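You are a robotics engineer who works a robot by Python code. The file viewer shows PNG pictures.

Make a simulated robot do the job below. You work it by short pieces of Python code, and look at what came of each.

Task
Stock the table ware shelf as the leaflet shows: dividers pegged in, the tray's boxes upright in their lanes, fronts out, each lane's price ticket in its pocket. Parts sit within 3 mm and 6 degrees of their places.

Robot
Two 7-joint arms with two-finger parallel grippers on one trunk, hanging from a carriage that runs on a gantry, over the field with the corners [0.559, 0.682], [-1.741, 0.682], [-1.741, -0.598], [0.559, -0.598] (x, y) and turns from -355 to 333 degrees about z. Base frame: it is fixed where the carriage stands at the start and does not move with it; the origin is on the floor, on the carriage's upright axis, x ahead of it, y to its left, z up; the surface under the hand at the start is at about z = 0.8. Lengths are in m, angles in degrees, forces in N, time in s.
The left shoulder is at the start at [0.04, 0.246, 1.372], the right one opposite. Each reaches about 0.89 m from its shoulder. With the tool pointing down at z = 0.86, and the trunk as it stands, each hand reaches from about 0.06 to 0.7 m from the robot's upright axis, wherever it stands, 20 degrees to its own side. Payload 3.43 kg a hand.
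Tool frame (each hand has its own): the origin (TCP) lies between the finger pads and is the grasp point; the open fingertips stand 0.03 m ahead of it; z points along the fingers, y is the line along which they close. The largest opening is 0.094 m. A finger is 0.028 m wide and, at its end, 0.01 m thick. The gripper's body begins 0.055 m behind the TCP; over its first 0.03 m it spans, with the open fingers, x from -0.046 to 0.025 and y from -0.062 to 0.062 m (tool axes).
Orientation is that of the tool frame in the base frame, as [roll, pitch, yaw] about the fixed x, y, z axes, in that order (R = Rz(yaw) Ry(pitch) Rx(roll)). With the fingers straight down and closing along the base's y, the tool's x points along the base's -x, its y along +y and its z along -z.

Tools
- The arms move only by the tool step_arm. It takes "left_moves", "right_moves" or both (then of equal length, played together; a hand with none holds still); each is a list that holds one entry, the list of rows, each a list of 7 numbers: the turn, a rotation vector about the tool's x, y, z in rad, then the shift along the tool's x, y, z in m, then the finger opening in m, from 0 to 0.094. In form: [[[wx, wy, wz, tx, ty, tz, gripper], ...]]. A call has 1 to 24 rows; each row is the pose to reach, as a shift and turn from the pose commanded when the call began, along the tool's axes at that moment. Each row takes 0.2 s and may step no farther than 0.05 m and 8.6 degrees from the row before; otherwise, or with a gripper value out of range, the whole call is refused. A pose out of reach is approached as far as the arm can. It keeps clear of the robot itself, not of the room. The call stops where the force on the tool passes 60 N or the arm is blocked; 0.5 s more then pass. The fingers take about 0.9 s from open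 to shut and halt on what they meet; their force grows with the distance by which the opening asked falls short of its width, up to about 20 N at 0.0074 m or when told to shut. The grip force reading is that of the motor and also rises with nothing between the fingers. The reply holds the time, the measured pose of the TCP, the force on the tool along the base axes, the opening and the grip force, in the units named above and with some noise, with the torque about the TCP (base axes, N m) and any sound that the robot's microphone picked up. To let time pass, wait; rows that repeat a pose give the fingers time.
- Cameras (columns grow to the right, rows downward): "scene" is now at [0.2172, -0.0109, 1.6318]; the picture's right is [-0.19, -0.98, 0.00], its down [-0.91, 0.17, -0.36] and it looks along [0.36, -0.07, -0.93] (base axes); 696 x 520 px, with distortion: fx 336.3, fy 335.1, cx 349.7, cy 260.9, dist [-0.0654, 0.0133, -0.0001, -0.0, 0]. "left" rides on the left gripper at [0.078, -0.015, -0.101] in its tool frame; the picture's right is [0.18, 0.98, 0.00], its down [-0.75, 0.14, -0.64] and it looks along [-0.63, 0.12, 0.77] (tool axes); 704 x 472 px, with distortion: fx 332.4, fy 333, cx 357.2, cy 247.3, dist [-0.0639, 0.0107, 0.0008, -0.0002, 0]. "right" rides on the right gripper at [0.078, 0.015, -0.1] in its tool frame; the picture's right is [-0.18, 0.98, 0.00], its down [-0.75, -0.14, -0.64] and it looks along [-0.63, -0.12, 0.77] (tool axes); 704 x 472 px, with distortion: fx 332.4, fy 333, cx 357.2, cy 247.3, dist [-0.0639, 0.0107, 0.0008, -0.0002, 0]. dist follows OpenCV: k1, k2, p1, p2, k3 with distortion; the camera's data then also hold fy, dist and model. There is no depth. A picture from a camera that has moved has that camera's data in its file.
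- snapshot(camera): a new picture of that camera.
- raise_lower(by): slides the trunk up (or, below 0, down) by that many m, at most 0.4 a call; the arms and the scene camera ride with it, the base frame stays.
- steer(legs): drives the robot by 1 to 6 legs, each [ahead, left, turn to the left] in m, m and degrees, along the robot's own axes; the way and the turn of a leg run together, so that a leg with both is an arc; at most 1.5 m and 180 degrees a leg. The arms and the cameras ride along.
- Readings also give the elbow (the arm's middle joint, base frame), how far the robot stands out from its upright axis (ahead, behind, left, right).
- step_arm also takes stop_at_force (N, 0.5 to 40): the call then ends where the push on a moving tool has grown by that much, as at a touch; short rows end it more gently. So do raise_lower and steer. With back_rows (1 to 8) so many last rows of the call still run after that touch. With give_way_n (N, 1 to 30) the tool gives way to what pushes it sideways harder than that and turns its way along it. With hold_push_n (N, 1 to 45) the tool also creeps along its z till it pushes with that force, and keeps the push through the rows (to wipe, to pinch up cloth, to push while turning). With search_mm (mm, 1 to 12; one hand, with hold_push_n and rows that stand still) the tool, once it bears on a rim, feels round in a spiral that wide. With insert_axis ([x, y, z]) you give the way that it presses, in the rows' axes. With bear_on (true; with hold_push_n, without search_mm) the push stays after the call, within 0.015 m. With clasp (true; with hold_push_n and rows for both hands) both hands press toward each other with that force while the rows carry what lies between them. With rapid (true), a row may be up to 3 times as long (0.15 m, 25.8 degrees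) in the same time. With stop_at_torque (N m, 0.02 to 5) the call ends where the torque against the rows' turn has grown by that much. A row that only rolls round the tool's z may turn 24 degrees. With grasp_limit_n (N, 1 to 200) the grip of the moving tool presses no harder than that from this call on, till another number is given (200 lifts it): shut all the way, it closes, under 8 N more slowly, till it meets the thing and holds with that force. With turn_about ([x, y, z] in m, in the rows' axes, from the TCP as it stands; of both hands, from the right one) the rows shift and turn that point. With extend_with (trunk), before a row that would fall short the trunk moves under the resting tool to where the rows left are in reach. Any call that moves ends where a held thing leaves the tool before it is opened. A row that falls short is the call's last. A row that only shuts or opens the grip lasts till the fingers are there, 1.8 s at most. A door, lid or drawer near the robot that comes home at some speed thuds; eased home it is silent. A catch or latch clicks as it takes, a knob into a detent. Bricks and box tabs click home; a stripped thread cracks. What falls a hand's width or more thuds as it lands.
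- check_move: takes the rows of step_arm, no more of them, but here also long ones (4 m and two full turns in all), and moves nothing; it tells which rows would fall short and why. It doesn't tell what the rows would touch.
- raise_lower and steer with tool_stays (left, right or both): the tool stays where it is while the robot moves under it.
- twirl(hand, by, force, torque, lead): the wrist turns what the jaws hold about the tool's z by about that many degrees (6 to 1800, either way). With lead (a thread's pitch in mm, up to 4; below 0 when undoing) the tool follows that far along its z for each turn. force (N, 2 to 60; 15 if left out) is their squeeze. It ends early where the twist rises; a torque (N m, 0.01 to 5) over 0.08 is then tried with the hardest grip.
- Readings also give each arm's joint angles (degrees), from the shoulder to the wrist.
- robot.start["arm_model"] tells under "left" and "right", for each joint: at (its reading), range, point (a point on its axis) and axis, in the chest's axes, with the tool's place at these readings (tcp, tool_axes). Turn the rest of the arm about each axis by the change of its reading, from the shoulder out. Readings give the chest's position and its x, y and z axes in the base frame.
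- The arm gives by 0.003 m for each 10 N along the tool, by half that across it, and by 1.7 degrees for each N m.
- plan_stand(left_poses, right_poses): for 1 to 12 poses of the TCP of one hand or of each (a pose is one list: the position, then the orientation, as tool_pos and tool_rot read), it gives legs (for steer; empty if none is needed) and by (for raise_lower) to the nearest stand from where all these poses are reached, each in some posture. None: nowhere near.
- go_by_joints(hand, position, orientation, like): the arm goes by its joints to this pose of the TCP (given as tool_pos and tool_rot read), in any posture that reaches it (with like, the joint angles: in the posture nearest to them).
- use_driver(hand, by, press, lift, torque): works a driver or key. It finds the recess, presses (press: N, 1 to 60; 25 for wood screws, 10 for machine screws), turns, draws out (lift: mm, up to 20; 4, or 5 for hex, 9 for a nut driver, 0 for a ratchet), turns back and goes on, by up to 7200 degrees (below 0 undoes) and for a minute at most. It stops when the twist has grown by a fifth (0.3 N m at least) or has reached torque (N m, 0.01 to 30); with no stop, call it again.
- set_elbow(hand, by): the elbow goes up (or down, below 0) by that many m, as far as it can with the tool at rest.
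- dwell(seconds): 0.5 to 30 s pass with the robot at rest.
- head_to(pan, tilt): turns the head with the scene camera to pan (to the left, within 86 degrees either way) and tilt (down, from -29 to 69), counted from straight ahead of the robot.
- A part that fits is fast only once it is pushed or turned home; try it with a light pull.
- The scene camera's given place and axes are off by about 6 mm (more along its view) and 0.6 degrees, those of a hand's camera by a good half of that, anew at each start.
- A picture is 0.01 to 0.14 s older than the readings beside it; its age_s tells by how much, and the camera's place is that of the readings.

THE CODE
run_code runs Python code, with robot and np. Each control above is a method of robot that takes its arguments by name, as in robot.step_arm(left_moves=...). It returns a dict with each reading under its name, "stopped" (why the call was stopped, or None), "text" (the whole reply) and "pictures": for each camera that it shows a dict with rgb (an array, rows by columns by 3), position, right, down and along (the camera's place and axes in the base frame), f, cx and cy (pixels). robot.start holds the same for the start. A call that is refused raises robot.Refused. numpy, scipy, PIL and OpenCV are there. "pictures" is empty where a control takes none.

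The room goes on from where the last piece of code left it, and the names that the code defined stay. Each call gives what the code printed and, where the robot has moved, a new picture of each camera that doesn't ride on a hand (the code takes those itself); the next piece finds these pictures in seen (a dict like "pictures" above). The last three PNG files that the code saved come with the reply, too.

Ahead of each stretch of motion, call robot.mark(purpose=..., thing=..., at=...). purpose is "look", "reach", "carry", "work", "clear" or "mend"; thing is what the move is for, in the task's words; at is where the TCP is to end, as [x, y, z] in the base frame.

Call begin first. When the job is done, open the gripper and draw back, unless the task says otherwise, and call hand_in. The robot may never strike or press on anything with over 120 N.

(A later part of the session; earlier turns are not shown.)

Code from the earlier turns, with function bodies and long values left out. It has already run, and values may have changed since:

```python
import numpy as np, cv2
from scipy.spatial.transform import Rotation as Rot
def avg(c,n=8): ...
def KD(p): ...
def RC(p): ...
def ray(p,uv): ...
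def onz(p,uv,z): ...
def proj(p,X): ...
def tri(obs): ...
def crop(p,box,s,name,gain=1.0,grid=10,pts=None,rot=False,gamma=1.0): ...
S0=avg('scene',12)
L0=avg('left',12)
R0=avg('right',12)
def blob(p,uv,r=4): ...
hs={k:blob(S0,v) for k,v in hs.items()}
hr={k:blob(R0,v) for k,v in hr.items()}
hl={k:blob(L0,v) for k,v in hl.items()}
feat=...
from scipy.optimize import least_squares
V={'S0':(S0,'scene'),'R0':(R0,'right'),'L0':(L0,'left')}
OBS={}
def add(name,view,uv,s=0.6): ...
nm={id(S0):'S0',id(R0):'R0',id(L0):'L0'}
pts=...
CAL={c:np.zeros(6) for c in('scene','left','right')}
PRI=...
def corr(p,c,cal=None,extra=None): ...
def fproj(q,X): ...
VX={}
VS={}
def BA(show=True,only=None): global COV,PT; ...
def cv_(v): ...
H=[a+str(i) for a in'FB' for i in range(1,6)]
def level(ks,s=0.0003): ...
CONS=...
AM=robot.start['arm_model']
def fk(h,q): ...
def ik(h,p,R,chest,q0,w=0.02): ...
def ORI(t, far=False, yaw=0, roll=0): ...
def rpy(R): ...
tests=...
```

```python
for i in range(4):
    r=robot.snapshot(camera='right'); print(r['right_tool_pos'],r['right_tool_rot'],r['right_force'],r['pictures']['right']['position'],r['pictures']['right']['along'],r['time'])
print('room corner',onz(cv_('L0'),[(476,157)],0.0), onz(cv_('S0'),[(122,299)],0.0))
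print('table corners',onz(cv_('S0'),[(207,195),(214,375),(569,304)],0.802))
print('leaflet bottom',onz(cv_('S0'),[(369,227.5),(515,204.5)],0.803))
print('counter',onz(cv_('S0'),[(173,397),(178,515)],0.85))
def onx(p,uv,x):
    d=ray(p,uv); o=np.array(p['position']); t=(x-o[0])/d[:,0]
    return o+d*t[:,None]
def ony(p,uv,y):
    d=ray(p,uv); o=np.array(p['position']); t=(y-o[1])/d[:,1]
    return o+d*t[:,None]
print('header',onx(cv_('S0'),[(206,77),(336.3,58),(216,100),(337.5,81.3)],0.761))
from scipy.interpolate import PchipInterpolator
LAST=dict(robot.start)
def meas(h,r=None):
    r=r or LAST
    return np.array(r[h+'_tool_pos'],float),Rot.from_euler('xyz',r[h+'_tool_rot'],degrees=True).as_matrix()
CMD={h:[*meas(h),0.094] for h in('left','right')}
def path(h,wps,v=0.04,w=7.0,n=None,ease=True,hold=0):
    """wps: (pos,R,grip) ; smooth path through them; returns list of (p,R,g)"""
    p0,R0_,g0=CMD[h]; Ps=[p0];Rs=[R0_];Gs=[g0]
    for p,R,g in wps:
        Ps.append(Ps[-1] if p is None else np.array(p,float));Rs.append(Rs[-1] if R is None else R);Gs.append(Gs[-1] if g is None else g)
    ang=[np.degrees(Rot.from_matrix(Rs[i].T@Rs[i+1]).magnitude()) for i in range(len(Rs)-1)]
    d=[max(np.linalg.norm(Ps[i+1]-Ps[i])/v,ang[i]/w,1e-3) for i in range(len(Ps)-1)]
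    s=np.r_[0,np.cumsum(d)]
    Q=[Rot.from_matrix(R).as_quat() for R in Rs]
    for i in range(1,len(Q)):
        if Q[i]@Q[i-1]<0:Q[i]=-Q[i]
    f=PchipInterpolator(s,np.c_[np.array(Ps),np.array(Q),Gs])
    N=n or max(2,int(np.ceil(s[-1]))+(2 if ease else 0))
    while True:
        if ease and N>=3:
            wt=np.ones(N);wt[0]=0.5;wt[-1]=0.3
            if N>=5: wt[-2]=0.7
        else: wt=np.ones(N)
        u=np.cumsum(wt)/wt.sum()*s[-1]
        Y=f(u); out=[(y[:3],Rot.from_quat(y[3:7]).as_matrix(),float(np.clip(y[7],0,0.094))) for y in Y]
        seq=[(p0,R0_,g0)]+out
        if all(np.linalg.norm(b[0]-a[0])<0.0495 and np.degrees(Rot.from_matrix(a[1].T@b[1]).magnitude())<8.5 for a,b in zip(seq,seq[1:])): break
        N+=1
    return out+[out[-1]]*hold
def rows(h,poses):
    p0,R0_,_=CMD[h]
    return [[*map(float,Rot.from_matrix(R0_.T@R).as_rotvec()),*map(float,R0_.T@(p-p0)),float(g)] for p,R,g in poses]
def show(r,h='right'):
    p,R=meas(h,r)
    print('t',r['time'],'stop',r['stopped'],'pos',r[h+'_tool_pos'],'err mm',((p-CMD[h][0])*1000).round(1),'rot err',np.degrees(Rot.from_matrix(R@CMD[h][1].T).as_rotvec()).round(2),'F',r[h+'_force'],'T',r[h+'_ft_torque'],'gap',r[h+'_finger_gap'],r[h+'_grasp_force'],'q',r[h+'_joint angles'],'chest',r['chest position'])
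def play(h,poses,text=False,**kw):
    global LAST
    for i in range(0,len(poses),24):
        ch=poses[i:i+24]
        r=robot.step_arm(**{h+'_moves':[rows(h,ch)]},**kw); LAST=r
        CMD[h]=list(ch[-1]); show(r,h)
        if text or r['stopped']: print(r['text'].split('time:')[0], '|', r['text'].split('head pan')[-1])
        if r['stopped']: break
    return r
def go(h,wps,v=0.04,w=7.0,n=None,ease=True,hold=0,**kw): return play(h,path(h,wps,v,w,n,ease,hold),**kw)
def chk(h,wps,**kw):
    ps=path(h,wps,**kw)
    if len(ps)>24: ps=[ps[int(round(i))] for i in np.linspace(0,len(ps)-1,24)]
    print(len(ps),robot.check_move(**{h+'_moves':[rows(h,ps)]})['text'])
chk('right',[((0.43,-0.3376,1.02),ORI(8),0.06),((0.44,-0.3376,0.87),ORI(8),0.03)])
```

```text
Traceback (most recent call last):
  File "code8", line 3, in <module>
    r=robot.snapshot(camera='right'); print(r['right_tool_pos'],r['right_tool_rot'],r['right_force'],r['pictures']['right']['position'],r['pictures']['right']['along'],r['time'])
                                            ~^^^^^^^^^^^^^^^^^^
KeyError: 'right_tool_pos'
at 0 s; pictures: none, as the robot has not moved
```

```python
for i in range(3):
    r=robot.snapshot(camera='right'); print(list(r.keys()),r['text'],r['pictures']['right']['position'],r['pictures']['right']['along'])
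print('room corner',onz(cv_('L0'),[(476,157)],0.0), onz(cv_('S0'),[(122,299)],0.0))
print('table corners',onz(cv_('S0'),[(207,195),(214,375),(569,304)],0.802))
print('leaflet bottom',onz(cv_('S0'),[(369,227.5),(515,204.5)],0.803))
print('counter',onz(cv_('S0'),[(173,397),(178,515)],0.85))
def onx(p,uv,x):
    d=ray(p,uv); o=np.array(p['position']); t=(x-o[0])/d[:,0]
    return o+d*t[:,None]
def ony(p,uv,y):
    d=ray(p,uv); o=np.array(p['position']); t=(y-o[1])/d[:,1]
    return o+d*t[:,None]
print('header',onx(cv_('S0'),[(206,77),(336.3,58),(216,100),(337.5,81.3)],0.761))
from scipy.interpolate import PchipInterpolator
LAST=dict(robot.start)
def meas(h,r=None):
    r=r or LAST
    return np.array(r[h+'_tool_pos'],float),Rot.from_euler('xyz',r[h+'_tool_rot'],degrees=True).as_matrix()
CMD={h:[*meas(h),0.094] for h in('left','right')}
def path(h,wps,v=0.04,w=7.0,n=None,ease=True,hold=0):
    """wps: (pos,R,grip) ; smooth path through them; returns list of (p,R,g)"""
    p0,R0_,g0=CMD[h]; Ps=[p0];Rs=[R0_];Gs=[g0]
    for p,R,g in wps:
        Ps.append(Ps[-1] if p is None else np.array(p,float));Rs.append(Rs[-1] if R is None else R);Gs.append(Gs[-1] if g is None else g)
    ang=[np.degrees(Rot.from_matrix(Rs[i].T@Rs[i+1]).magnitude()) for i in range(len(Rs)-1)]
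    d=[max(np.linalg.norm(Ps[i+1]-Ps[i])/v,ang[i]/w,1e-3) for i in range(len(Ps)-1)]
    s=np.r_[0,np.cumsum(d)]
    Q=[Rot.from_matrix(R).as_quat() for R in Rs]
    for i in range(1,len(Q)):
        if Q[i]@Q[i-1]<0:Q[i]=-Q[i]
    f=PchipInterpolator(s,np.c_[np.array(Ps),np.array(Q),Gs])
    N=n or max(2,int(np.ceil(s[-1]))+(2 if ease else 0))
    while True:
        if ease and N>=3:
            wt=np.ones(N);wt[0]=0.5;wt[-1]=0.3
            if N>=5: wt[-2]=0.7
        else: wt=np.ones(N)
        u=np.cumsum(wt)/wt.sum()*s[-1]
        Y=f(u); out=[(y[:3],Rot.from_quat(y[3:7]).as_matrix(),float(np.clip(y[7],0,0.094))) for y in Y]
        seq=[(p0,R0_,g0)]+out
        if all(np.linalg.norm(b[0]-a[0])<0.0495 and np.degrees(Rot.from_matrix(a[1].T@b[1]).magnitude())<8.5 for a,b in zip(seq,seq[1:])): break
        N+=1
    return out+[out[-1]]*hold
def rows(h,poses):
    p0,R0_,_=CMD[h]
    return [[*map(float,Rot.from_matrix(R0_.T@R).as_rotvec()),*map(float,R0_.T@(p-p0)),float(g)] for p,R,g in poses]
def show(r,h='right'):
    p,R=meas(h,r)
    print('t',r['time'],'stop',r['stopped'],'pos',r[h+'_tool_pos'],'err mm',((p-CMD[h][0])*1000).round(1),'rot err',np.degrees(Rot.from_matrix(R@CMD[h][1].T).as_rotvec()).round(2),'F',r[h+'_force'],'T',r[h+'_ft_torque'],'gap',r[h+'_finger_gap'],r[h+'_grasp_force'],'q',r[h+'_joint angles'],'chest',r['chest position'])
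def play(h,poses,text=False,**kw):
    global LAST
    for i in range(0,len(poses),24):
        ch=poses[i:i+24]
        r=robot.step_arm(**{h+'_moves':[rows(h,ch)]},**kw); LAST=r
        CMD[h]=list(ch[-1]); show(r,h)
        if text or r['stopped']: print(r['text'])
        if r['stopped']: break
    return r
def go(h,wps,v=0.04,w=7.0,n=None,ease=True,hold=0,**kw): return play(h,path(h,wps,v,w,n,ease,hold),**kw)
def chk(h,wps,**kw):
    ps=path(h,wps,**kw)
    if len(ps)>24: ps=[ps[int(round(i))] for i in np.linspace(0,len(ps)-1,24)]
    print(len(ps),robot.check_move(**{h+'_moves':[rows(h,ps)]})['text'])
chk('right',[((0.43,-0.3376,1.02),ORI(8),0.06),((0.44,-0.3376,0.87),ORI(8),0.03)])
```

```text
['stopped', 'text', 'taken', 'pictures'] taken [ 0.3466 -0.3105  1.3522] [ 0.6315 -0.1178 -0.7664]
['stopped', 'text', 'taken', 'pictures'] taken [ 0.3466 -0.3105  1.3522] [ 0.6315 -0.1178 -0.7664]
['stopped', 'text', 'taken', 'pictures'] taken [ 0.3466 -0.3105  1.3522] [ 0.6315 -0.1178 -0.7664]
room corner [[0.83602097 1.02501283 0.        ]] [[ 8.48361075e-01  1.04757082e+00 -2.22044605e-16]]
table corners [[ 0.80325805  0.29159147  0.802     ]
 [ 0.30828603  0.29616125  0.802     ]
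 [ 0.30624428 -0.58979881  0.802     ]]
leaflet bottom [[ 0.61214401 -0.13731782  0.803     ]
 [ 0.60549722 -0.55665188  0.803     ]]
counter [[0.27277656 0.37004836 0.85      ]
 [0.04856452 0.36813461 0.85      ]]
header [[ 0.761       0.1397326   1.20123789]
 [ 0.761      -0.08984121  1.20024738]
 [ 0.761       0.14041904  1.15051758]
 [ 0.761      -0.09030543  1.15068471]]
12 right hand would fall short: row 10, 11, 12 (row 10: joint 1, 2 at its end (1 is at the shoulder); short by 0.028 m and 0.0 degrees; another posture of the arm reaches the last pose; with extend_with the robot looks for a place from which the rows are in reach)
at 0 s; pictures: scene
```

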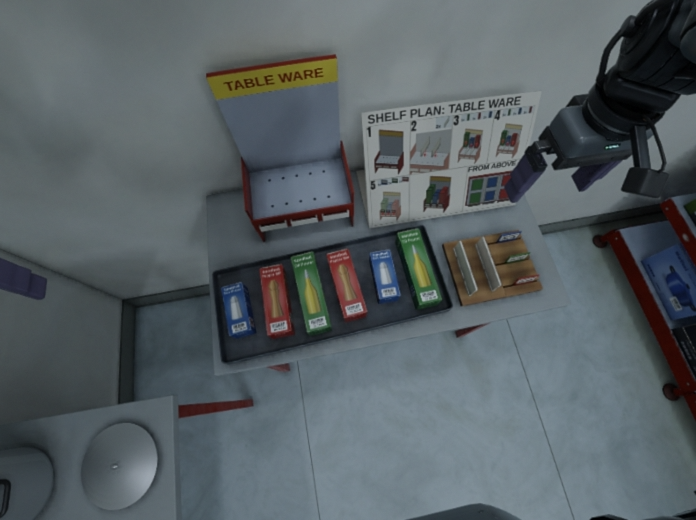

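```python
def jac(h,q):
    p,R,P=fk(h,q); J=np.zeros((6,7))
    for i in range(7):
        dq=np.array(q,float);dq[i]+=0.01
        p2,R2,_=fk(h,dq); J[:3,i]=(p2-p)/np.radians(0.01); J[3:,i]=Rot.from_matrix(R2@R.T).as_rotvec()/np.radians(0.01)
    return p,R,J
def track(h,q,chest,wps,k=0.0):
    q=np.array(q,float); rg=np.array(AM[h]['range']); mid=rg.mean(1);half=(rg[:,1]-rg[:,0])/2
    p,R,_=fk(h,q); p=p+chest; out=[]
    for P1,R1 in wps:
        P1=np.array(P1,float); rv=Rot.from_matrix(R.T@R1).as_rotvec(); n=int(max(np.linalg.norm(P1-p)/0.02,np.degrees(np.linalg.norm(rv))/4))+1; mg=999;mx=0
        for i in range(1,n+1):
            pt=p+(P1-p)*i/n;Rt=R@Rot.from_rotvec(rv*i/n).as_matrix(); qo=q.copy()
            for it in range(4):
                a,b,J=jac(h,q); e=np.r_[pt-chest-a,Rot.from_matrix(Rt@b.T).as_rotvec()]
                Ji=J.T@np.linalg.inv(J@J.T+1e-5*np.eye(6)); dq=Ji@e
                if it==0: dq+=(np.eye(7)-Ji@J)@(-k*((q-mid)/half)**5)
                q=np.clip(q+np.degrees(dq),rg[:,0],rg[:,1])
            mg=min(mg,np.minimum(q-rg[:,0],rg[:,1]-q).min()); mx=max(mx,np.abs(q-qo).max())
        a,b,P=fk(h,q); out.append((q.copy(),mg,np.linalg.norm(a+chest-P1)*1000,P[3]+chest,mx)); p,R=P1,R1
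    return out
def pr(o):
    for q,mg,e,el,mx in o: print('   ',q.round(0),'margin %.0f err %.1f maxstep %.0f'%(mg,e,mx),el.round(2))
q0=np.array(LAST['right_joint angles']); ch=np.array([0,0,1.371])
for seed in ([22,76,-61,113,-50,-29,111],[40,60,-70,110,-50,-30,100],[20,40,-40,110,-30,-60,100]):
    q,e,a=ik('right',np.array([0.42,-0.3376,1.0]),ORI(8),ch,np.array(seed),w=0.0005)
    print(q.round(0),e,a)
    print(np.array([fk('right',q0+(q-q0)*s)[0]+ch for s in np.linspace(0,1,6)]).round(2).tolist())
    o=track('right',q,ch,[((0.44,-0.3376,0.87),ORI(8)),((0.44,-0.3376,1.05),ORI(8))]); pr(o)
    ch2=np.array([0.13,0.15,1.371])
    pr(track('right',o[-1][0],ch2,[((0.693,0.06,1.05),ORI(8)),((0.693,0.06,0.97),ORI(8)),((0.693,0.06,1.05),ORI(8)),((0.44,-0.397,1.0),ORI(8)),((0.44,-0.397,0.87),ORI(8))]))
```

```text
[  85.   66. -104.  115.  -68.  -16.  137.] 2.0526779319666407e-06 9.504332587549001e-07
[[0.42, -0.33, 1.25], [0.4, -0.46, 1.24], [0.37, -0.51, 1.16], [0.37, -0.46, 1.07], [0.39, -0.38, 1.02], [0.42, -0.34, 1.0]]
    [  72.   56. -110.   97.  -50.  -19.  127.] margin 19 err 0.0 maxstep 3 [ 0.24 -0.51  1.29]
    [  91.   65. -101.  115.  -75.  -10.  139.] margin 9 err 0.0 maxstep 3 [ 0.21 -0.54  1.37]
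    [ 89.  18. -99.  80. -77.  -6. 151.] margin 7 err 0.0 maxstep 4 [ 0.5  -0.17  1.36]
    [  82.   16. -103.   74.  -69.   -9.  148.] margin 9 err 0.0 maxstep 2 [ 0.5  -0.16  1.32]
    [ 89.  18. -99.  80. -77.  -6. 151.] margin 7 err 0.0 maxstep 2 [ 0.5  -0.17  1.36]
    [  85.  100. -106.  112.  -62.   -8.   99.] margin 7 err 0.0 maxstep 4 [ 0.14 -0.43  1.36]
    [  74.   87. -121.   98.  -35.   -8.   98.] margin 26 err 0.0 maxstep 4 [ 0.21 -0.43  1.34]
[  85.   66. -104.  115.  -68.  -16.  137.] 1.8604813201672414e-06 9.82683894942874e-07
[[0.42, -0.33, 1.25], [0.4, -0.46, 1.24], [0.37, -0.51, 1.16], [0.37, -0.46, 1.07], [0.39, -0.38, 1.02], [0.42, -0.34, 1.0]]
    [  72.   56. -110.   97.  -50.  -19.  127.] margin 19 err 0.0 maxstep 3 [ 0.24 -0.51  1.29]
    [  91.   65. -101.  115.  -75.  -10.  139.] margin 9 err 0.0 maxstep 3 [ 0.21 -0.54  1.37]
    [ 89.  18. -99.  80. -77.  -6. 151.] margin 7 err 0.0 maxstep 4 [ 0.5  -0.17  1.36]
    [  82.   16. -103.   74.  -69.   -9.  148.] margin 9 err 0.0 maxstep 2 [ 0.5  -0.16  1.32]
    [ 89.  18. -99.  80. -77.  -6. 151.] margin 7 err 0.0 maxstep 2 [ 0.5  -0.17  1.36]
    [  85.  100. -106.  112.  -62.   -8.   99.] margin 7 err 0.0 maxstep 4 [ 0.14 -0.43  1.36]
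    [  74.   87. -121.   98.  -35.   -8.   98.] margin 26 err 0.0 maxstep 4 [ 0.21 -0.43  1.34]
[  85.   66. -104.  115.  -68.  -16.  137.] 2.606770310825945e-06 8.891848987386167e-07
[[0.42, -0.33, 1.25], [0.4, -0.46, 1.24], [0.37, -0.51, 1.16], [0.37, -0.46, 1.07], [0.39, -0.38, 1.02], [0.42, -0.34, 1.0]]
    [  72.   56. -110.   97.  -50.  -19.  127.] margin 19 err 0.0 maxstep 3 [ 0.24 -0.51  1.29]
    [  91.   65. -101.  115.  -75.  -10.  139.] margin 9 err 0.0 maxstep 3 [ 0.21 -0.54  1.37]
    [ 89.  18. -99.  80. -77.  -6. 151.] margin 7 err 0.0 maxstep 4 [ 0.5  -0.17  1.36]
    [  82.   16. -103.   74.  -69.   -9.  148.] margin 9 err 0.0 maxstep 2 [ 0.5  -0.16  1.32]
    [ 89.  18. -99.  80. -77.  -6. 151.] margin 7 err 0.0 maxstep 2 [ 0.5  -0.17  1.36]
    [  85.  100. -106.  112.  -62.   -8.   99.] margin 7 err 0.0 maxstep 4 [ 0.14 -0.43  1.36]
    [  74.   87. -121.   98.  -35.   -8.   98.] margin 26 err 0.0 maxstep 4 [ 0.21 -0.43  1.34]
at 0 s; pictures: none, as the robot has not moved
```

```python
def family(h,p,R,chest,seed,j3s):
    rg=np.array(AM[h]['range']); q=np.array(seed,float); out=[]
    for j3 in j3s:
        def f(x):
            qq=np.r_[x[:2],j3,x[2:]];a,b,_=fk(h,qq); return np.r_[(a+chest-p)*100,Rot.from_matrix(b@R.T).as_rotvec()*20]
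        s=least_squares(f,np.r_[q[:2],q[3:]]); q=np.r_[s.x[:2],j3,s.x[2:]]
        out.append((q.copy(),np.minimum(q-rg[:,0],rg[:,1]-q).min(),np.linalg.norm(s.fun)*10,fk(h,q)[2][3]+chest,0))
    return out
pr(family('right',np.array([0.42,-0.3376,1.0]),ORI(8),ch,[85,66,-104,115,-68,-16,137],range(-110,1,10)))
for ch2 in ([0.13,0.15,1.371],[0.16,0.1,1.371],[0.1,0.15,1.3]):
    print(ch2)
    pr(family('right',np.array([0.693,0.06,0.97]),ORI(8),np.array(ch2),[82,16,-103,74,-69,-9,148],range(-120,1,20)))
```

```text
[  89.   65. -110.  116.  -66.  -15.  138.] margin 18 err 0.0 maxstep 0 [ 0.21 -0.54  1.36]
    [  82.   66. -100.  115.  -70.  -16.  137.] margin 14 err 0.0 maxstep 0 [ 0.2  -0.54  1.34]
    [ 73.  67. -90. 115. -73. -18. 135.] margin 11 err 0.0 maxstep 0 [ 0.2  -0.54  1.32]
    [ 65.  66. -80. 114. -76. -20. 134.] margin 8 err 0.0 maxstep 0 [ 0.19 -0.54  1.31]
    [ 58.  65. -70. 114. -80. -21. 134.] margin 4 err 0.0 maxstep 0 [ 0.19 -0.54  1.29]
    [ 50.  64. -60. 113. -84. -23. 133.] margin 0 err 0.0 maxstep 0 [ 0.18 -0.54  1.27]
    [ 42.  62. -50. 113. -88. -26. 132.] margin -4 err 0.0 maxstep 0 [ 0.18 -0.53  1.25]
    [ 36.  58. -40. 112. -94. -29. 131.] margin -10 err 0.0 maxstep 0 [ 0.17 -0.52  1.23]
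    [  30.   53.  -30.  111. -100.  -32.  130.] margin -16 err 0.0 maxstep 0 [ 0.17 -0.51  1.2 ]
    [  25.   47.  -20.  109. -108.  -37.  130.] margin -24 err 0.0 maxstep 0 [ 0.17 -0.49  1.17]
    [  22.   38.  -10.  107. -120.  -43.  131.] margin -36 err 0.0 maxstep 0 [ 0.17 -0.45  1.13]
    [  22.   27.    0.  105. -136.  -51.  137.] margin -52 err 0.0 maxstep 0 [ 0.18 -0.4   1.1 ]
[0.13, 0.15, 1.371]
    [  92.   13. -120.   77.  -58.    1.  156.] margin 16 err 0.0 maxstep 0 [ 0.51 -0.15  1.37]
    [  80.   17. -100.   73.  -71.  -12.  146.] margin 13 err 0.0 maxstep 0 [ 0.5  -0.16  1.31]
    [ 69.  17. -80.  70. -81. -26. 138.] margin 3 err 0.0 maxstep 0 [ 0.48 -0.17  1.26]
    [ 59.  14. -60.  66. -89. -41. 132.] margin -5 err 0.0 maxstep 0 [ 0.47 -0.15  1.21]
    [ 51.   8. -40.  62. -97. -59. 126.] margin -13 err 0.0 maxstep 0 [ 0.45 -0.12  1.18]
    [  46.   -1.  -20.   57. -107.  -78.  123.] margin -23 err 0.0 maxstep 0 [ 0.43 -0.08  1.16]
    [  48.  -10.    0.   43. -127. -100.  134.] margin -43 err 0.0 maxstep 0 [ 0.44 -0.04  1.17]
[0.16, 0.1, 1.371]
    [  92.    8. -120.   80.  -59.   -1.  164.] margin 8 err 0.0 maxstep 0 [ 0.54 -0.16  1.37]
    [  80.   12. -100.   76.  -72.  -14.  154.] margin 12 err 0.0 maxstep 0 [ 0.53 -0.19  1.31]
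    [ 68.  12. -80.  72. -83. -29. 146.] margin 1 err 0.0 maxstep 0 [ 0.52 -0.19  1.25]
    [ 57.   9. -60.  68. -93. -45. 140.] margin -9 err 0.0 maxstep 0 [ 0.49 -0.17  1.2 ]
    [  49.    2.  -40.   64. -103.  -63.  136.] margin -19 err 0.0 maxstep 0 [ 0.47 -0.14  1.17]
    [  45.   -8.  -20.   56. -117.  -83.  138.] margin -33 err 0.0 maxstep 0 [ 0.46 -0.09  1.15]
    [  63.  -19.    0.    6. -158. -119.  176.] margin -74 err 0.0 maxstep 0 [ 0.5  -0.04  1.25]
[0.1, 0.15, 1.3]
    [  99.   12. -120.   74.  -61.    9.  155.] margin 17 err 0.0 maxstep 0 [ 0.48 -0.14  1.34]
    [  88.   15. -100.   70.  -75.   -4.  145.] margin 9 err 0.0 maxstep 0 [ 0.48 -0.15  1.29]
    [ 78.  15. -80.  66. -86. -20. 138.] margin -2 err 0.0 maxstep 0 [ 0.47 -0.15  1.23]
    [ 68.  12. -60.  61. -95. -36. 133.] margin -11 err 0.0 maxstep 0 [ 0.46 -0.14  1.19]
    [  61.    6.  -40.   56. -104.  -55.  131.] margin -20 err 0.0 maxstep 0 [ 0.45 -0.11  1.16]
    [  58.   -3.  -20.   48. -116.  -75.  132.] margin -32 err 0.0 maxstep 0 [ 0.44 -0.07  1.14]
    [  63.  -11.    0.   28. -136.  -99.  145.] margin -52 err 0.0 maxstep 0 [ 0.45 -0.03  1.18]
at 0 s; pictures: none, as the robot has not moved
```

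```python
robot.mark(purpose='reach',thing='first divider',at=[0.44,-0.3376,0.872])
tp=np.array([0.425,-0.3376,1.05])
r=robot.go_by_joints(hand='right',position=tp.tolist(),orientation=rpy(ORI(8)).tolist(),like=[92,64,-107,118,-70,-10,140])
LAST=r; CMD['right']=[tp,ORI(8),0.094]; show(r); print(r['text'])
R1=avg('right',8); S1=avg('scene',8); V['R1']=(R1,'right')
crop(R1,(0,0,704,472),2,'a.png',1.3,grid=50)
crop(R1,(230,0,480,180),6,'b.png',1.3,pts=fproj(cv_('R1'),np.array(list(PT.values()))))
```

```text
t 4.6 stop None pos [0.424, -0.3388, 1.0506] err mm [-1.  -1.2  0.6] rot err [ 0.1  -0.1  -0.09] F [0.1, 0.7, -0.3] T [0.02, 0.02, 0.01] gap 0.0939 0.0 q [92.7, 66.9, -104.3, 118.0, -73.7, -10.6, 139.9] chest [0.0001, -0.0003, 1.3711]
time: 4.6
left_tool_pos: [0.4053, 0.4112, 1.2514]
left_tool_rot: [-179.9, 0.1, 180.0]
left_force: [0.2, -0.4, -0.3]
left_ft_torque: [0.0, 0.01, 0.03]
left_finger_gap: 0.094
left_grasp_force: 0.1
left_joint angles: [-15.7, 129.5, 16.3, 115.6, -68.5, 32.1, 133.2]
left_elbow: [0.1261, 0.4985, 1.5773]
right_tool_pos: [0.424, -0.3388, 1.0506]
right_tool_rot: [179.9, 8.1, 179.9]
right_force: [0.1, 0.7, -0.3]
right_ft_torque: [0.02, 0.02, 0.01]
right_finger_gap: 0.0939
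right_grasp_force: 0.0
right_joint angles: [92.7, 66.9, -104.3, 118.0, -73.7, -10.6, 139.9]
right_elbow: [0.2008, -0.5462, 1.3725]
trunk travel left (down, up): [-0.525, 0.256]
robot x, y, heading: [-0.0015, -0.0004, -0.1]
stands out: [0.462, 0.094, 0.586, 0.621]
chest position: [0.0001, -0.0003, 1.3711]
chest axes: [[1.0, 0.0, 0.0], [0.0, 1.0, 0.0], [0.0, 0.0, 1.0]]
head pan, tilt: [-10.8, 68.6]
at 5 s; pictures: scene, a.png, b.png
```

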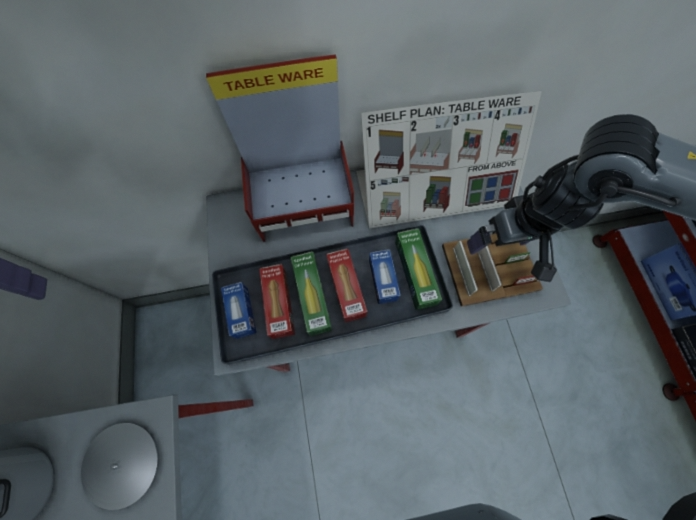

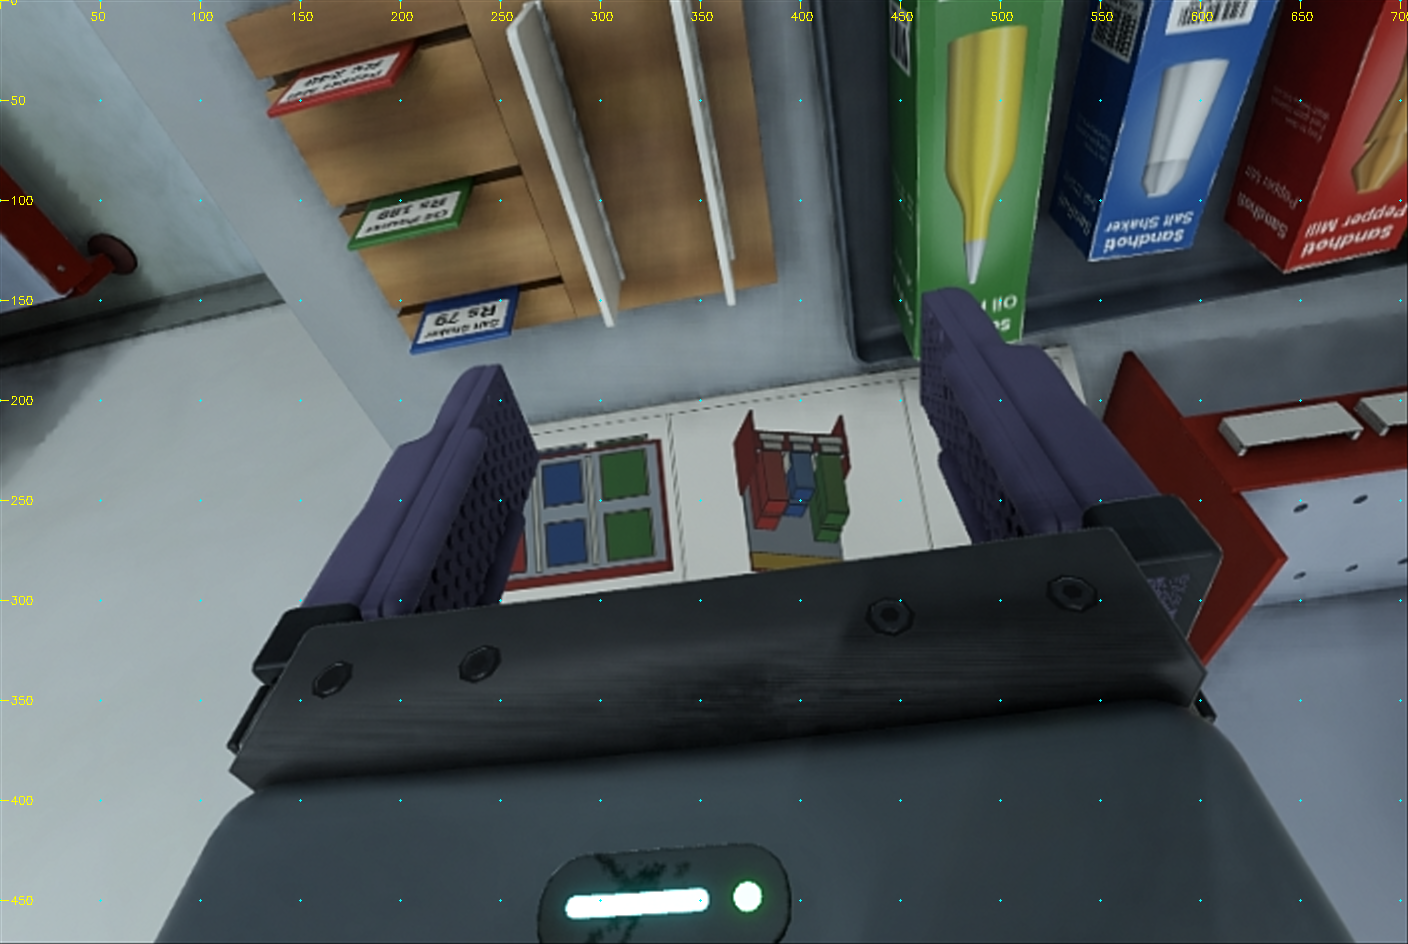

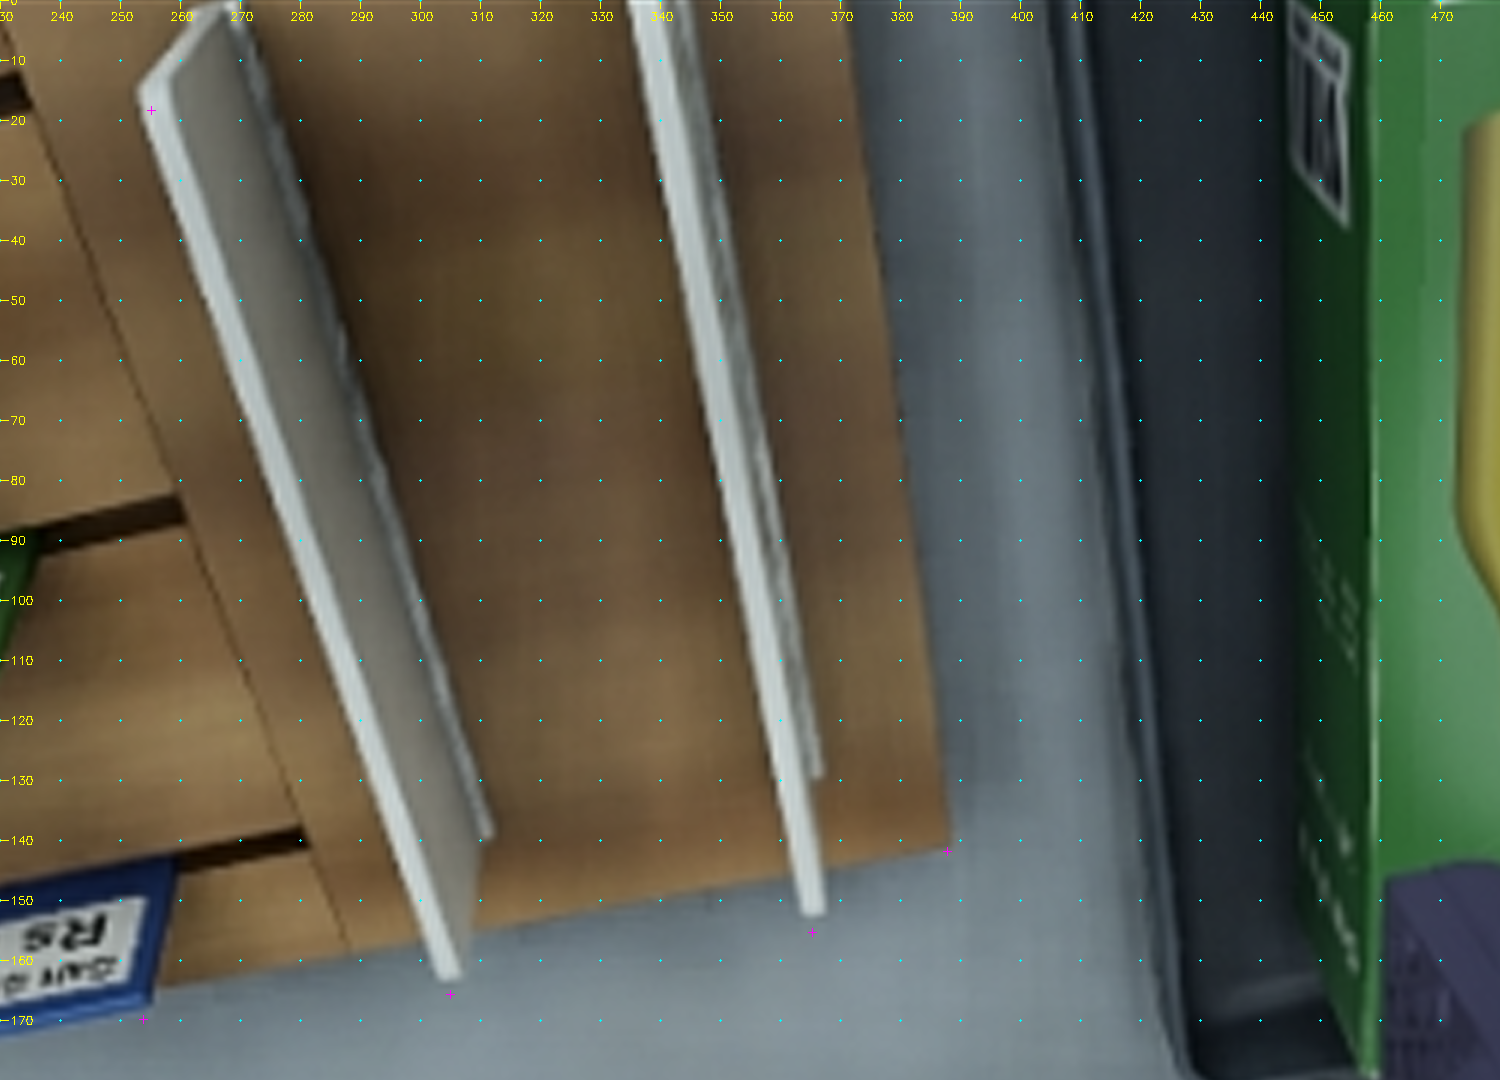

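```python
PP=fproj(cv_('R1'),np.array(list(PT.values())))
crop(R1,(100,0,290,190),7,'a.png',1.3,pts=PP)
crop(R1,(490,80,704,320),6,'b.png',1.5,pts=PP)
crop(R1,(240,195,350,310),12,'c.png',1.5)
p,R=meas('right'); print(R.T@(R1['position']-p), (R.T@RC(R1).T).T.round(4))
p,R=meas('right',robot.start); print(R.T@(R0['position']-p), (R.T@RC(R0).T).T.round(4))
```

```text
[ 0.07790538  0.01601862 -0.10216871] [[-0.1835  0.983  -0.0016]
 [-0.7536 -0.1417 -0.6418]
 [-0.6312 -0.1166  0.7668]]
[ 0.07847441  0.01517427 -0.09983686] [[-1.842e-01  9.829e-01  7.000e-04]
 [-7.521e-01 -1.405e-01 -6.439e-01]
 [-6.328e-01 -1.191e-01  7.651e-01]]
at 5 s; pictures: a.png, b.png, c.png
```

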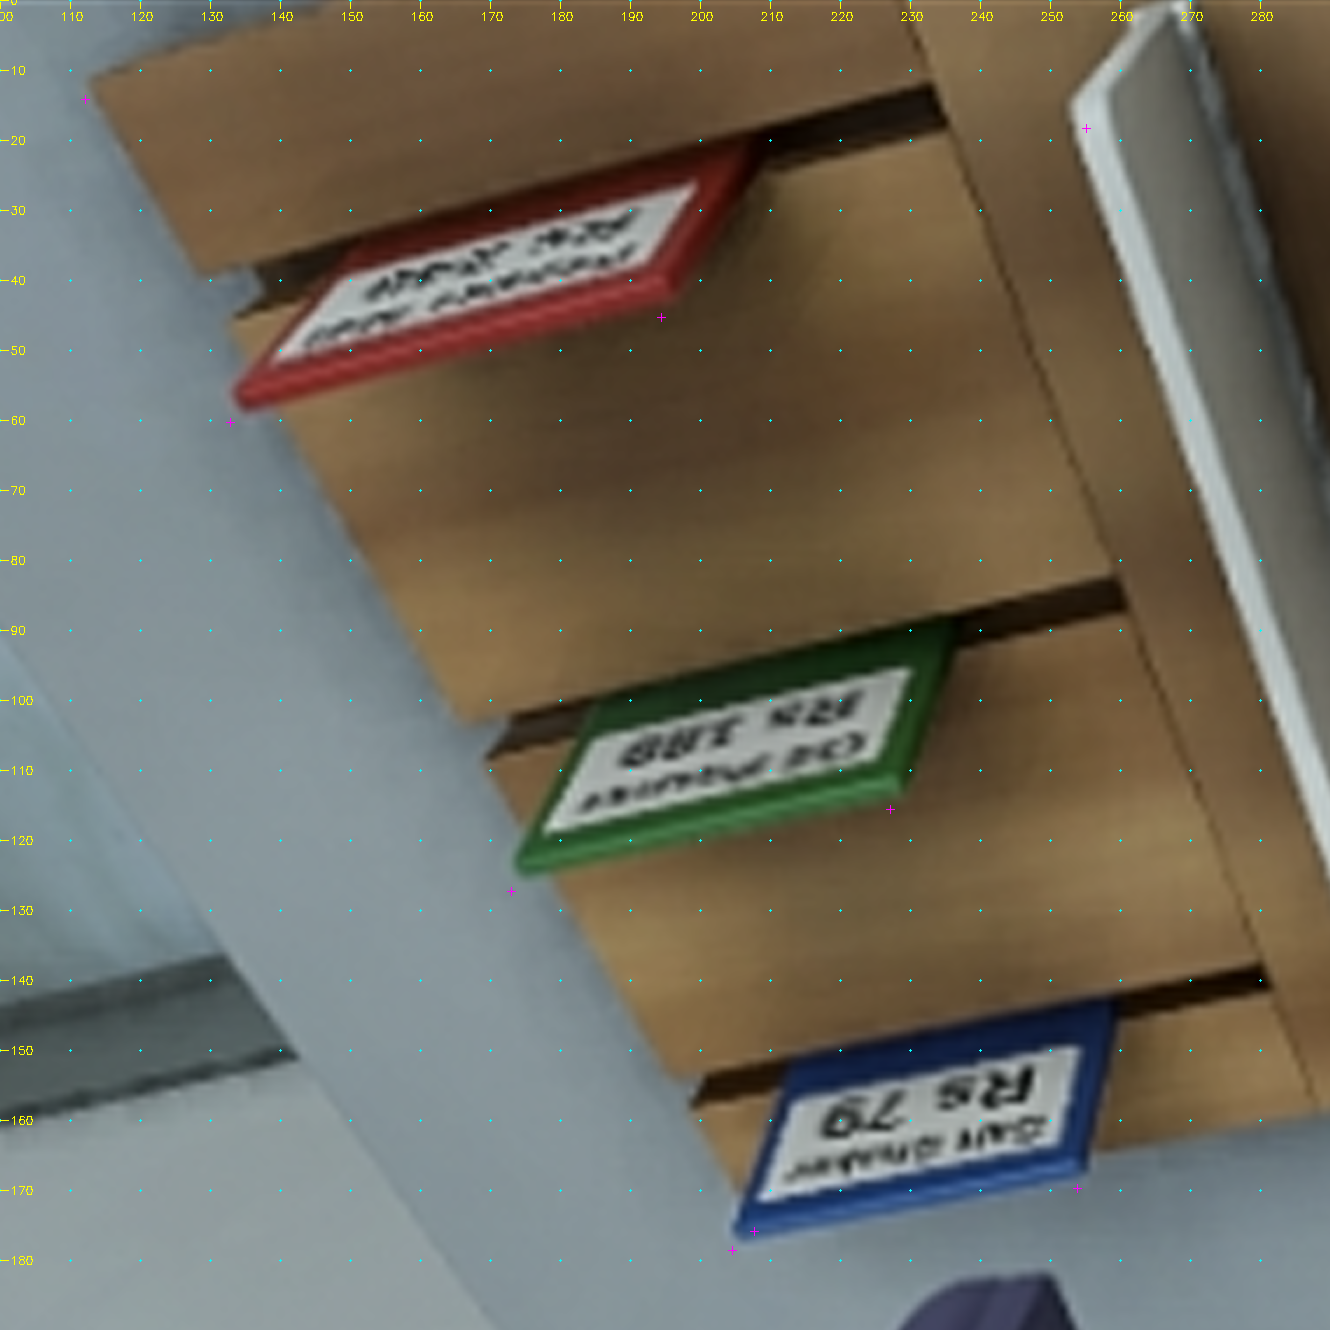

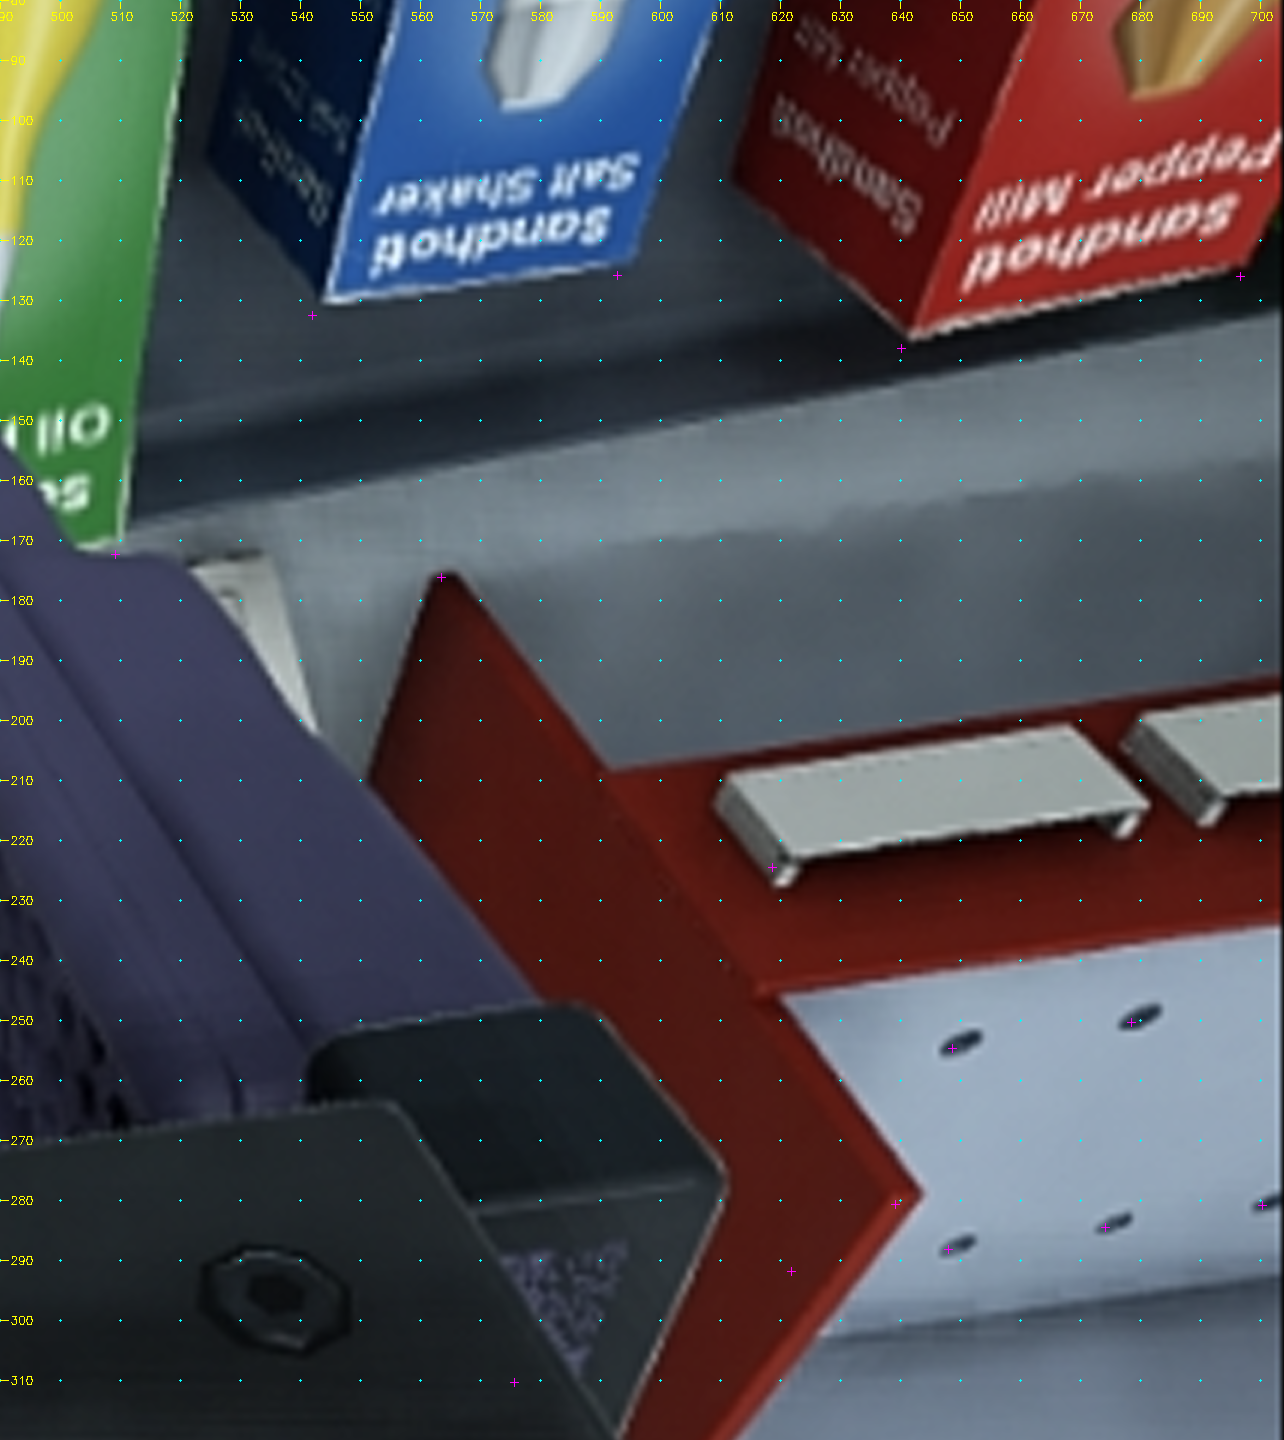

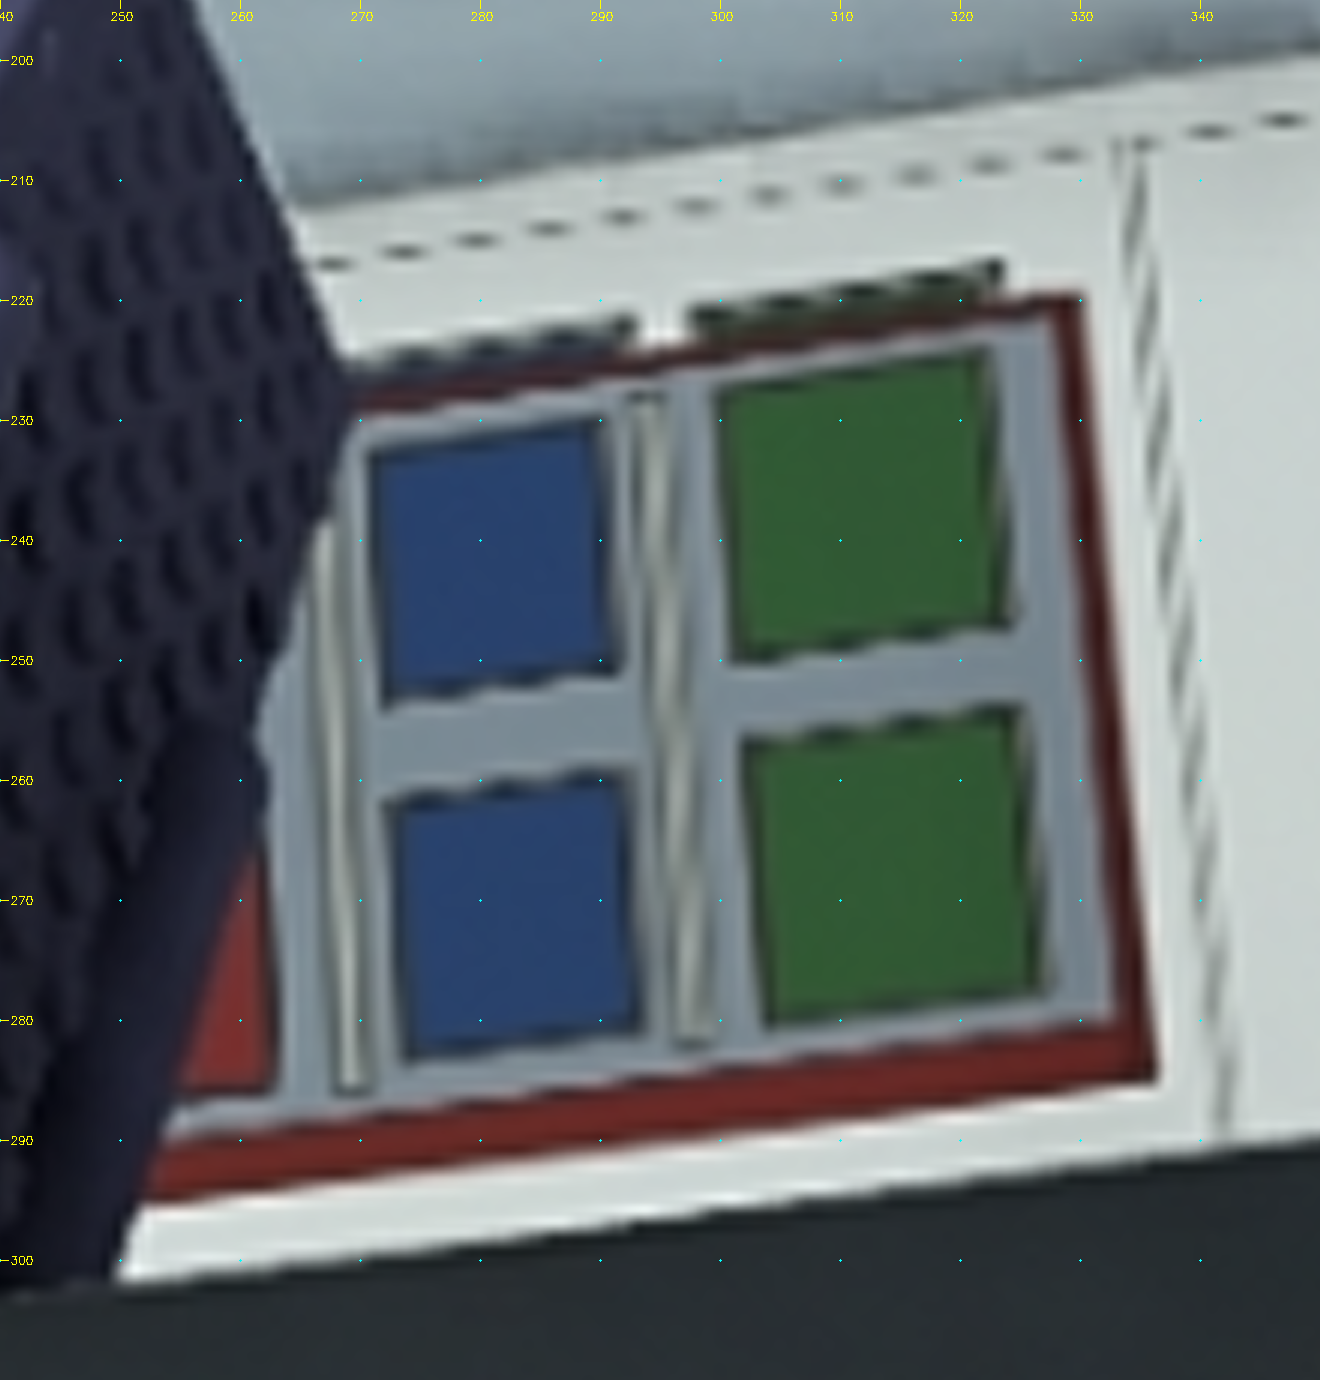

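```python
r=robot.dwell(seconds=0.5); LAST=r; show(r)
p_=robot.snapshot(camera='right')['pictures']['right']; p,R=meas('right'); print(p_['position'],R1['position'],R.T@(p_['position']-p))
a,b,_=fk('right',r['right_joint angles']); print('fk',a+np.array(r['chest position']))
for k,uv in {'D1far':(365.5,152.5),'D2far':(305,163.1),'D2near':(255.7,14.5),'brdFL':(388.3,141.3),'brdNR':(112.7,11.3),'trL':(196.2,41.5),'trR':(133.8,57.2),'tgL':(228.8,112.5),'tgR':(174,124),'tbL':(255.2,166.8),'tbR':(205.2,176),
 'b5TR':(544,130.5),'b5TL':(595.5,123.3),'b4TR':(641.3,136.7),'b4TL':(698,123.7),'b6TL':(510.7,170.7),'footR':(564.5,175.2),'sideRtopfront':(641.8,279),'pocketR_outer_top_R':(621.3,222.8)}.items(): add(k,'R1',uv,0.6)
for k,uv in {'F5':(650.2,253.6),'F4':(680,249.4),'B5':(649.8,287.4),'B4':(675.7,283.7)}.items(): add(k,'R1',blob(R1,uv,5),0.25)
BA(only=['D','F','B','t','brd','b4','b5','b6'])
```

```text
t 5.1 stop None pos [0.424, -0.3386, 1.0505] err mm [-1.  -1.   0.5] rot err [ 0.2  -0.1  -0.07] F [0.4, -0.6, 1.3] T [-0.04, 0.0, -0.01] gap 0.0939 0.1 q [92.6, 66.9, -104.2, 118.0, -73.7, -10.6, 139.9] chest [0.0001, -0.0003, 1.3711]
[ 0.3326 -0.3226  1.1408] [ 0.3325 -0.3228  1.1408] [ 0.07779229  0.01619738 -0.10222551]
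fk [ 0.42472208 -0.33830414  1.04901827]
cost 968.4 dof 172
scene [-0.6  -0.02  0.23] [-2.8  2.4 20.2] +- [0.23 0.18 0.16] [2.7 3.1 3. ]
left [0.23 0.27 0.21] [ 0.2 -0.1  3.2] +- [0.17 0.18 0.15] [1.8 1.7 3. ]
right [ 0.28  0.3  -0.  ] [-1.   0.5 -2.8] +- [0.14 0.16 0.14] [1.8 1.7 2.9]
F1 [0.6548 0.0958 0.9183] [2.3 1.8 2.5] e0.2
F2 [0.6548 0.0619 0.9183] [2.3 1.8 2.5] e0.1
F3 [0.6547 0.0281 0.9183] [2.3 1.8 2.5] e0.1
F4 [ 0.6549 -0.006   0.9182] [2.3 1.8 2.5] e0.6
F5 [ 0.6548 -0.0397  0.9182] [2.3 1.8 2.5] e0.6
B1 [0.7306 0.0962 0.9182] [2.5 1.9 2.5] e0.2
B2 [0.7295 0.0618 0.9183] [2.4 1.9 2.5] e0.3
B3 [0.7294 0.0279 0.9183] [2.4 1.9 2.5] e0.2
B4 [ 0.7286 -0.0054  0.9183] [2.4 1.9 2.5] e25.1
B5 [ 0.725  -0.0371  0.9187] [3.  2.1 2.5] e22.3
D1far [ 0.5037 -0.3379  0.8632] [2.6 2.  3. ] e0.2
D1near [ 0.3738 -0.3368  0.8632] [2.6 2.  3. ] e1.2
D2far [ 0.5033 -0.3978  0.8632] [2.7 2.1 3. ] e0.4
D2near [ 0.3755 -0.3966  0.8632] [2.5 2.  3. ] e0.3
brdFL [ 0.5229 -0.3135  0.8166] [2.7 2.  3.5] e0.7
brdFR [ 0.5228 -0.525   0.8165] [2.9 2.8 3.5] e0.4
brdNR [ 0.3545 -0.5243  0.8165] [2.8 2.7 3.5] e0.4
tbL [ 0.5045 -0.4528  0.8508] [2.7 2.3 3. ] e0.5
tbR [ 0.5038 -0.5083  0.8508] [2.7 2.5 3. ] e0.2
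tgL [ 0.4448 -0.4534  0.8508] [2.6 2.2 3. ] e0.3
tgR [ 0.4441 -0.508   0.8508] [2.7 2.5 3. ] e0.2
trL [ 0.3849 -0.4528  0.8508] [2.6 2.2 3. ] e0.5
trR [ 0.3841 -0.5078  0.8508] [2.7 2.4 3. ] e0.2
b4TL [ 0.5335 -0.01    0.8589] [2.3 1.8 2.6] e0.4
b4TR [ 0.5381 -0.0643  0.8591] [2.4 1.8 2.6] e0.8
b5TL [ 0.5187 -0.1141  0.8541] [2.4 1.8 2.7] e0.4
b5TR [ 0.5177 -0.1641  0.8541] [2.4 1.8 2.7] e0.1
b5BL [ 0.401  -0.1116  0.854 ] [2.4 1.8 2.7] e0.9
b5BR [ 0.3992 -0.1616  0.854 ] [2.4 1.8 2.7] e0.7
b6TL [ 0.5561 -0.1925  0.8592] [2.5 1.8 2.7] e0.4
b6TR [ 0.5576 -0.249   0.8593] [2.5 2.  2.7] e0.4
at 5 s; pictures: scene
```

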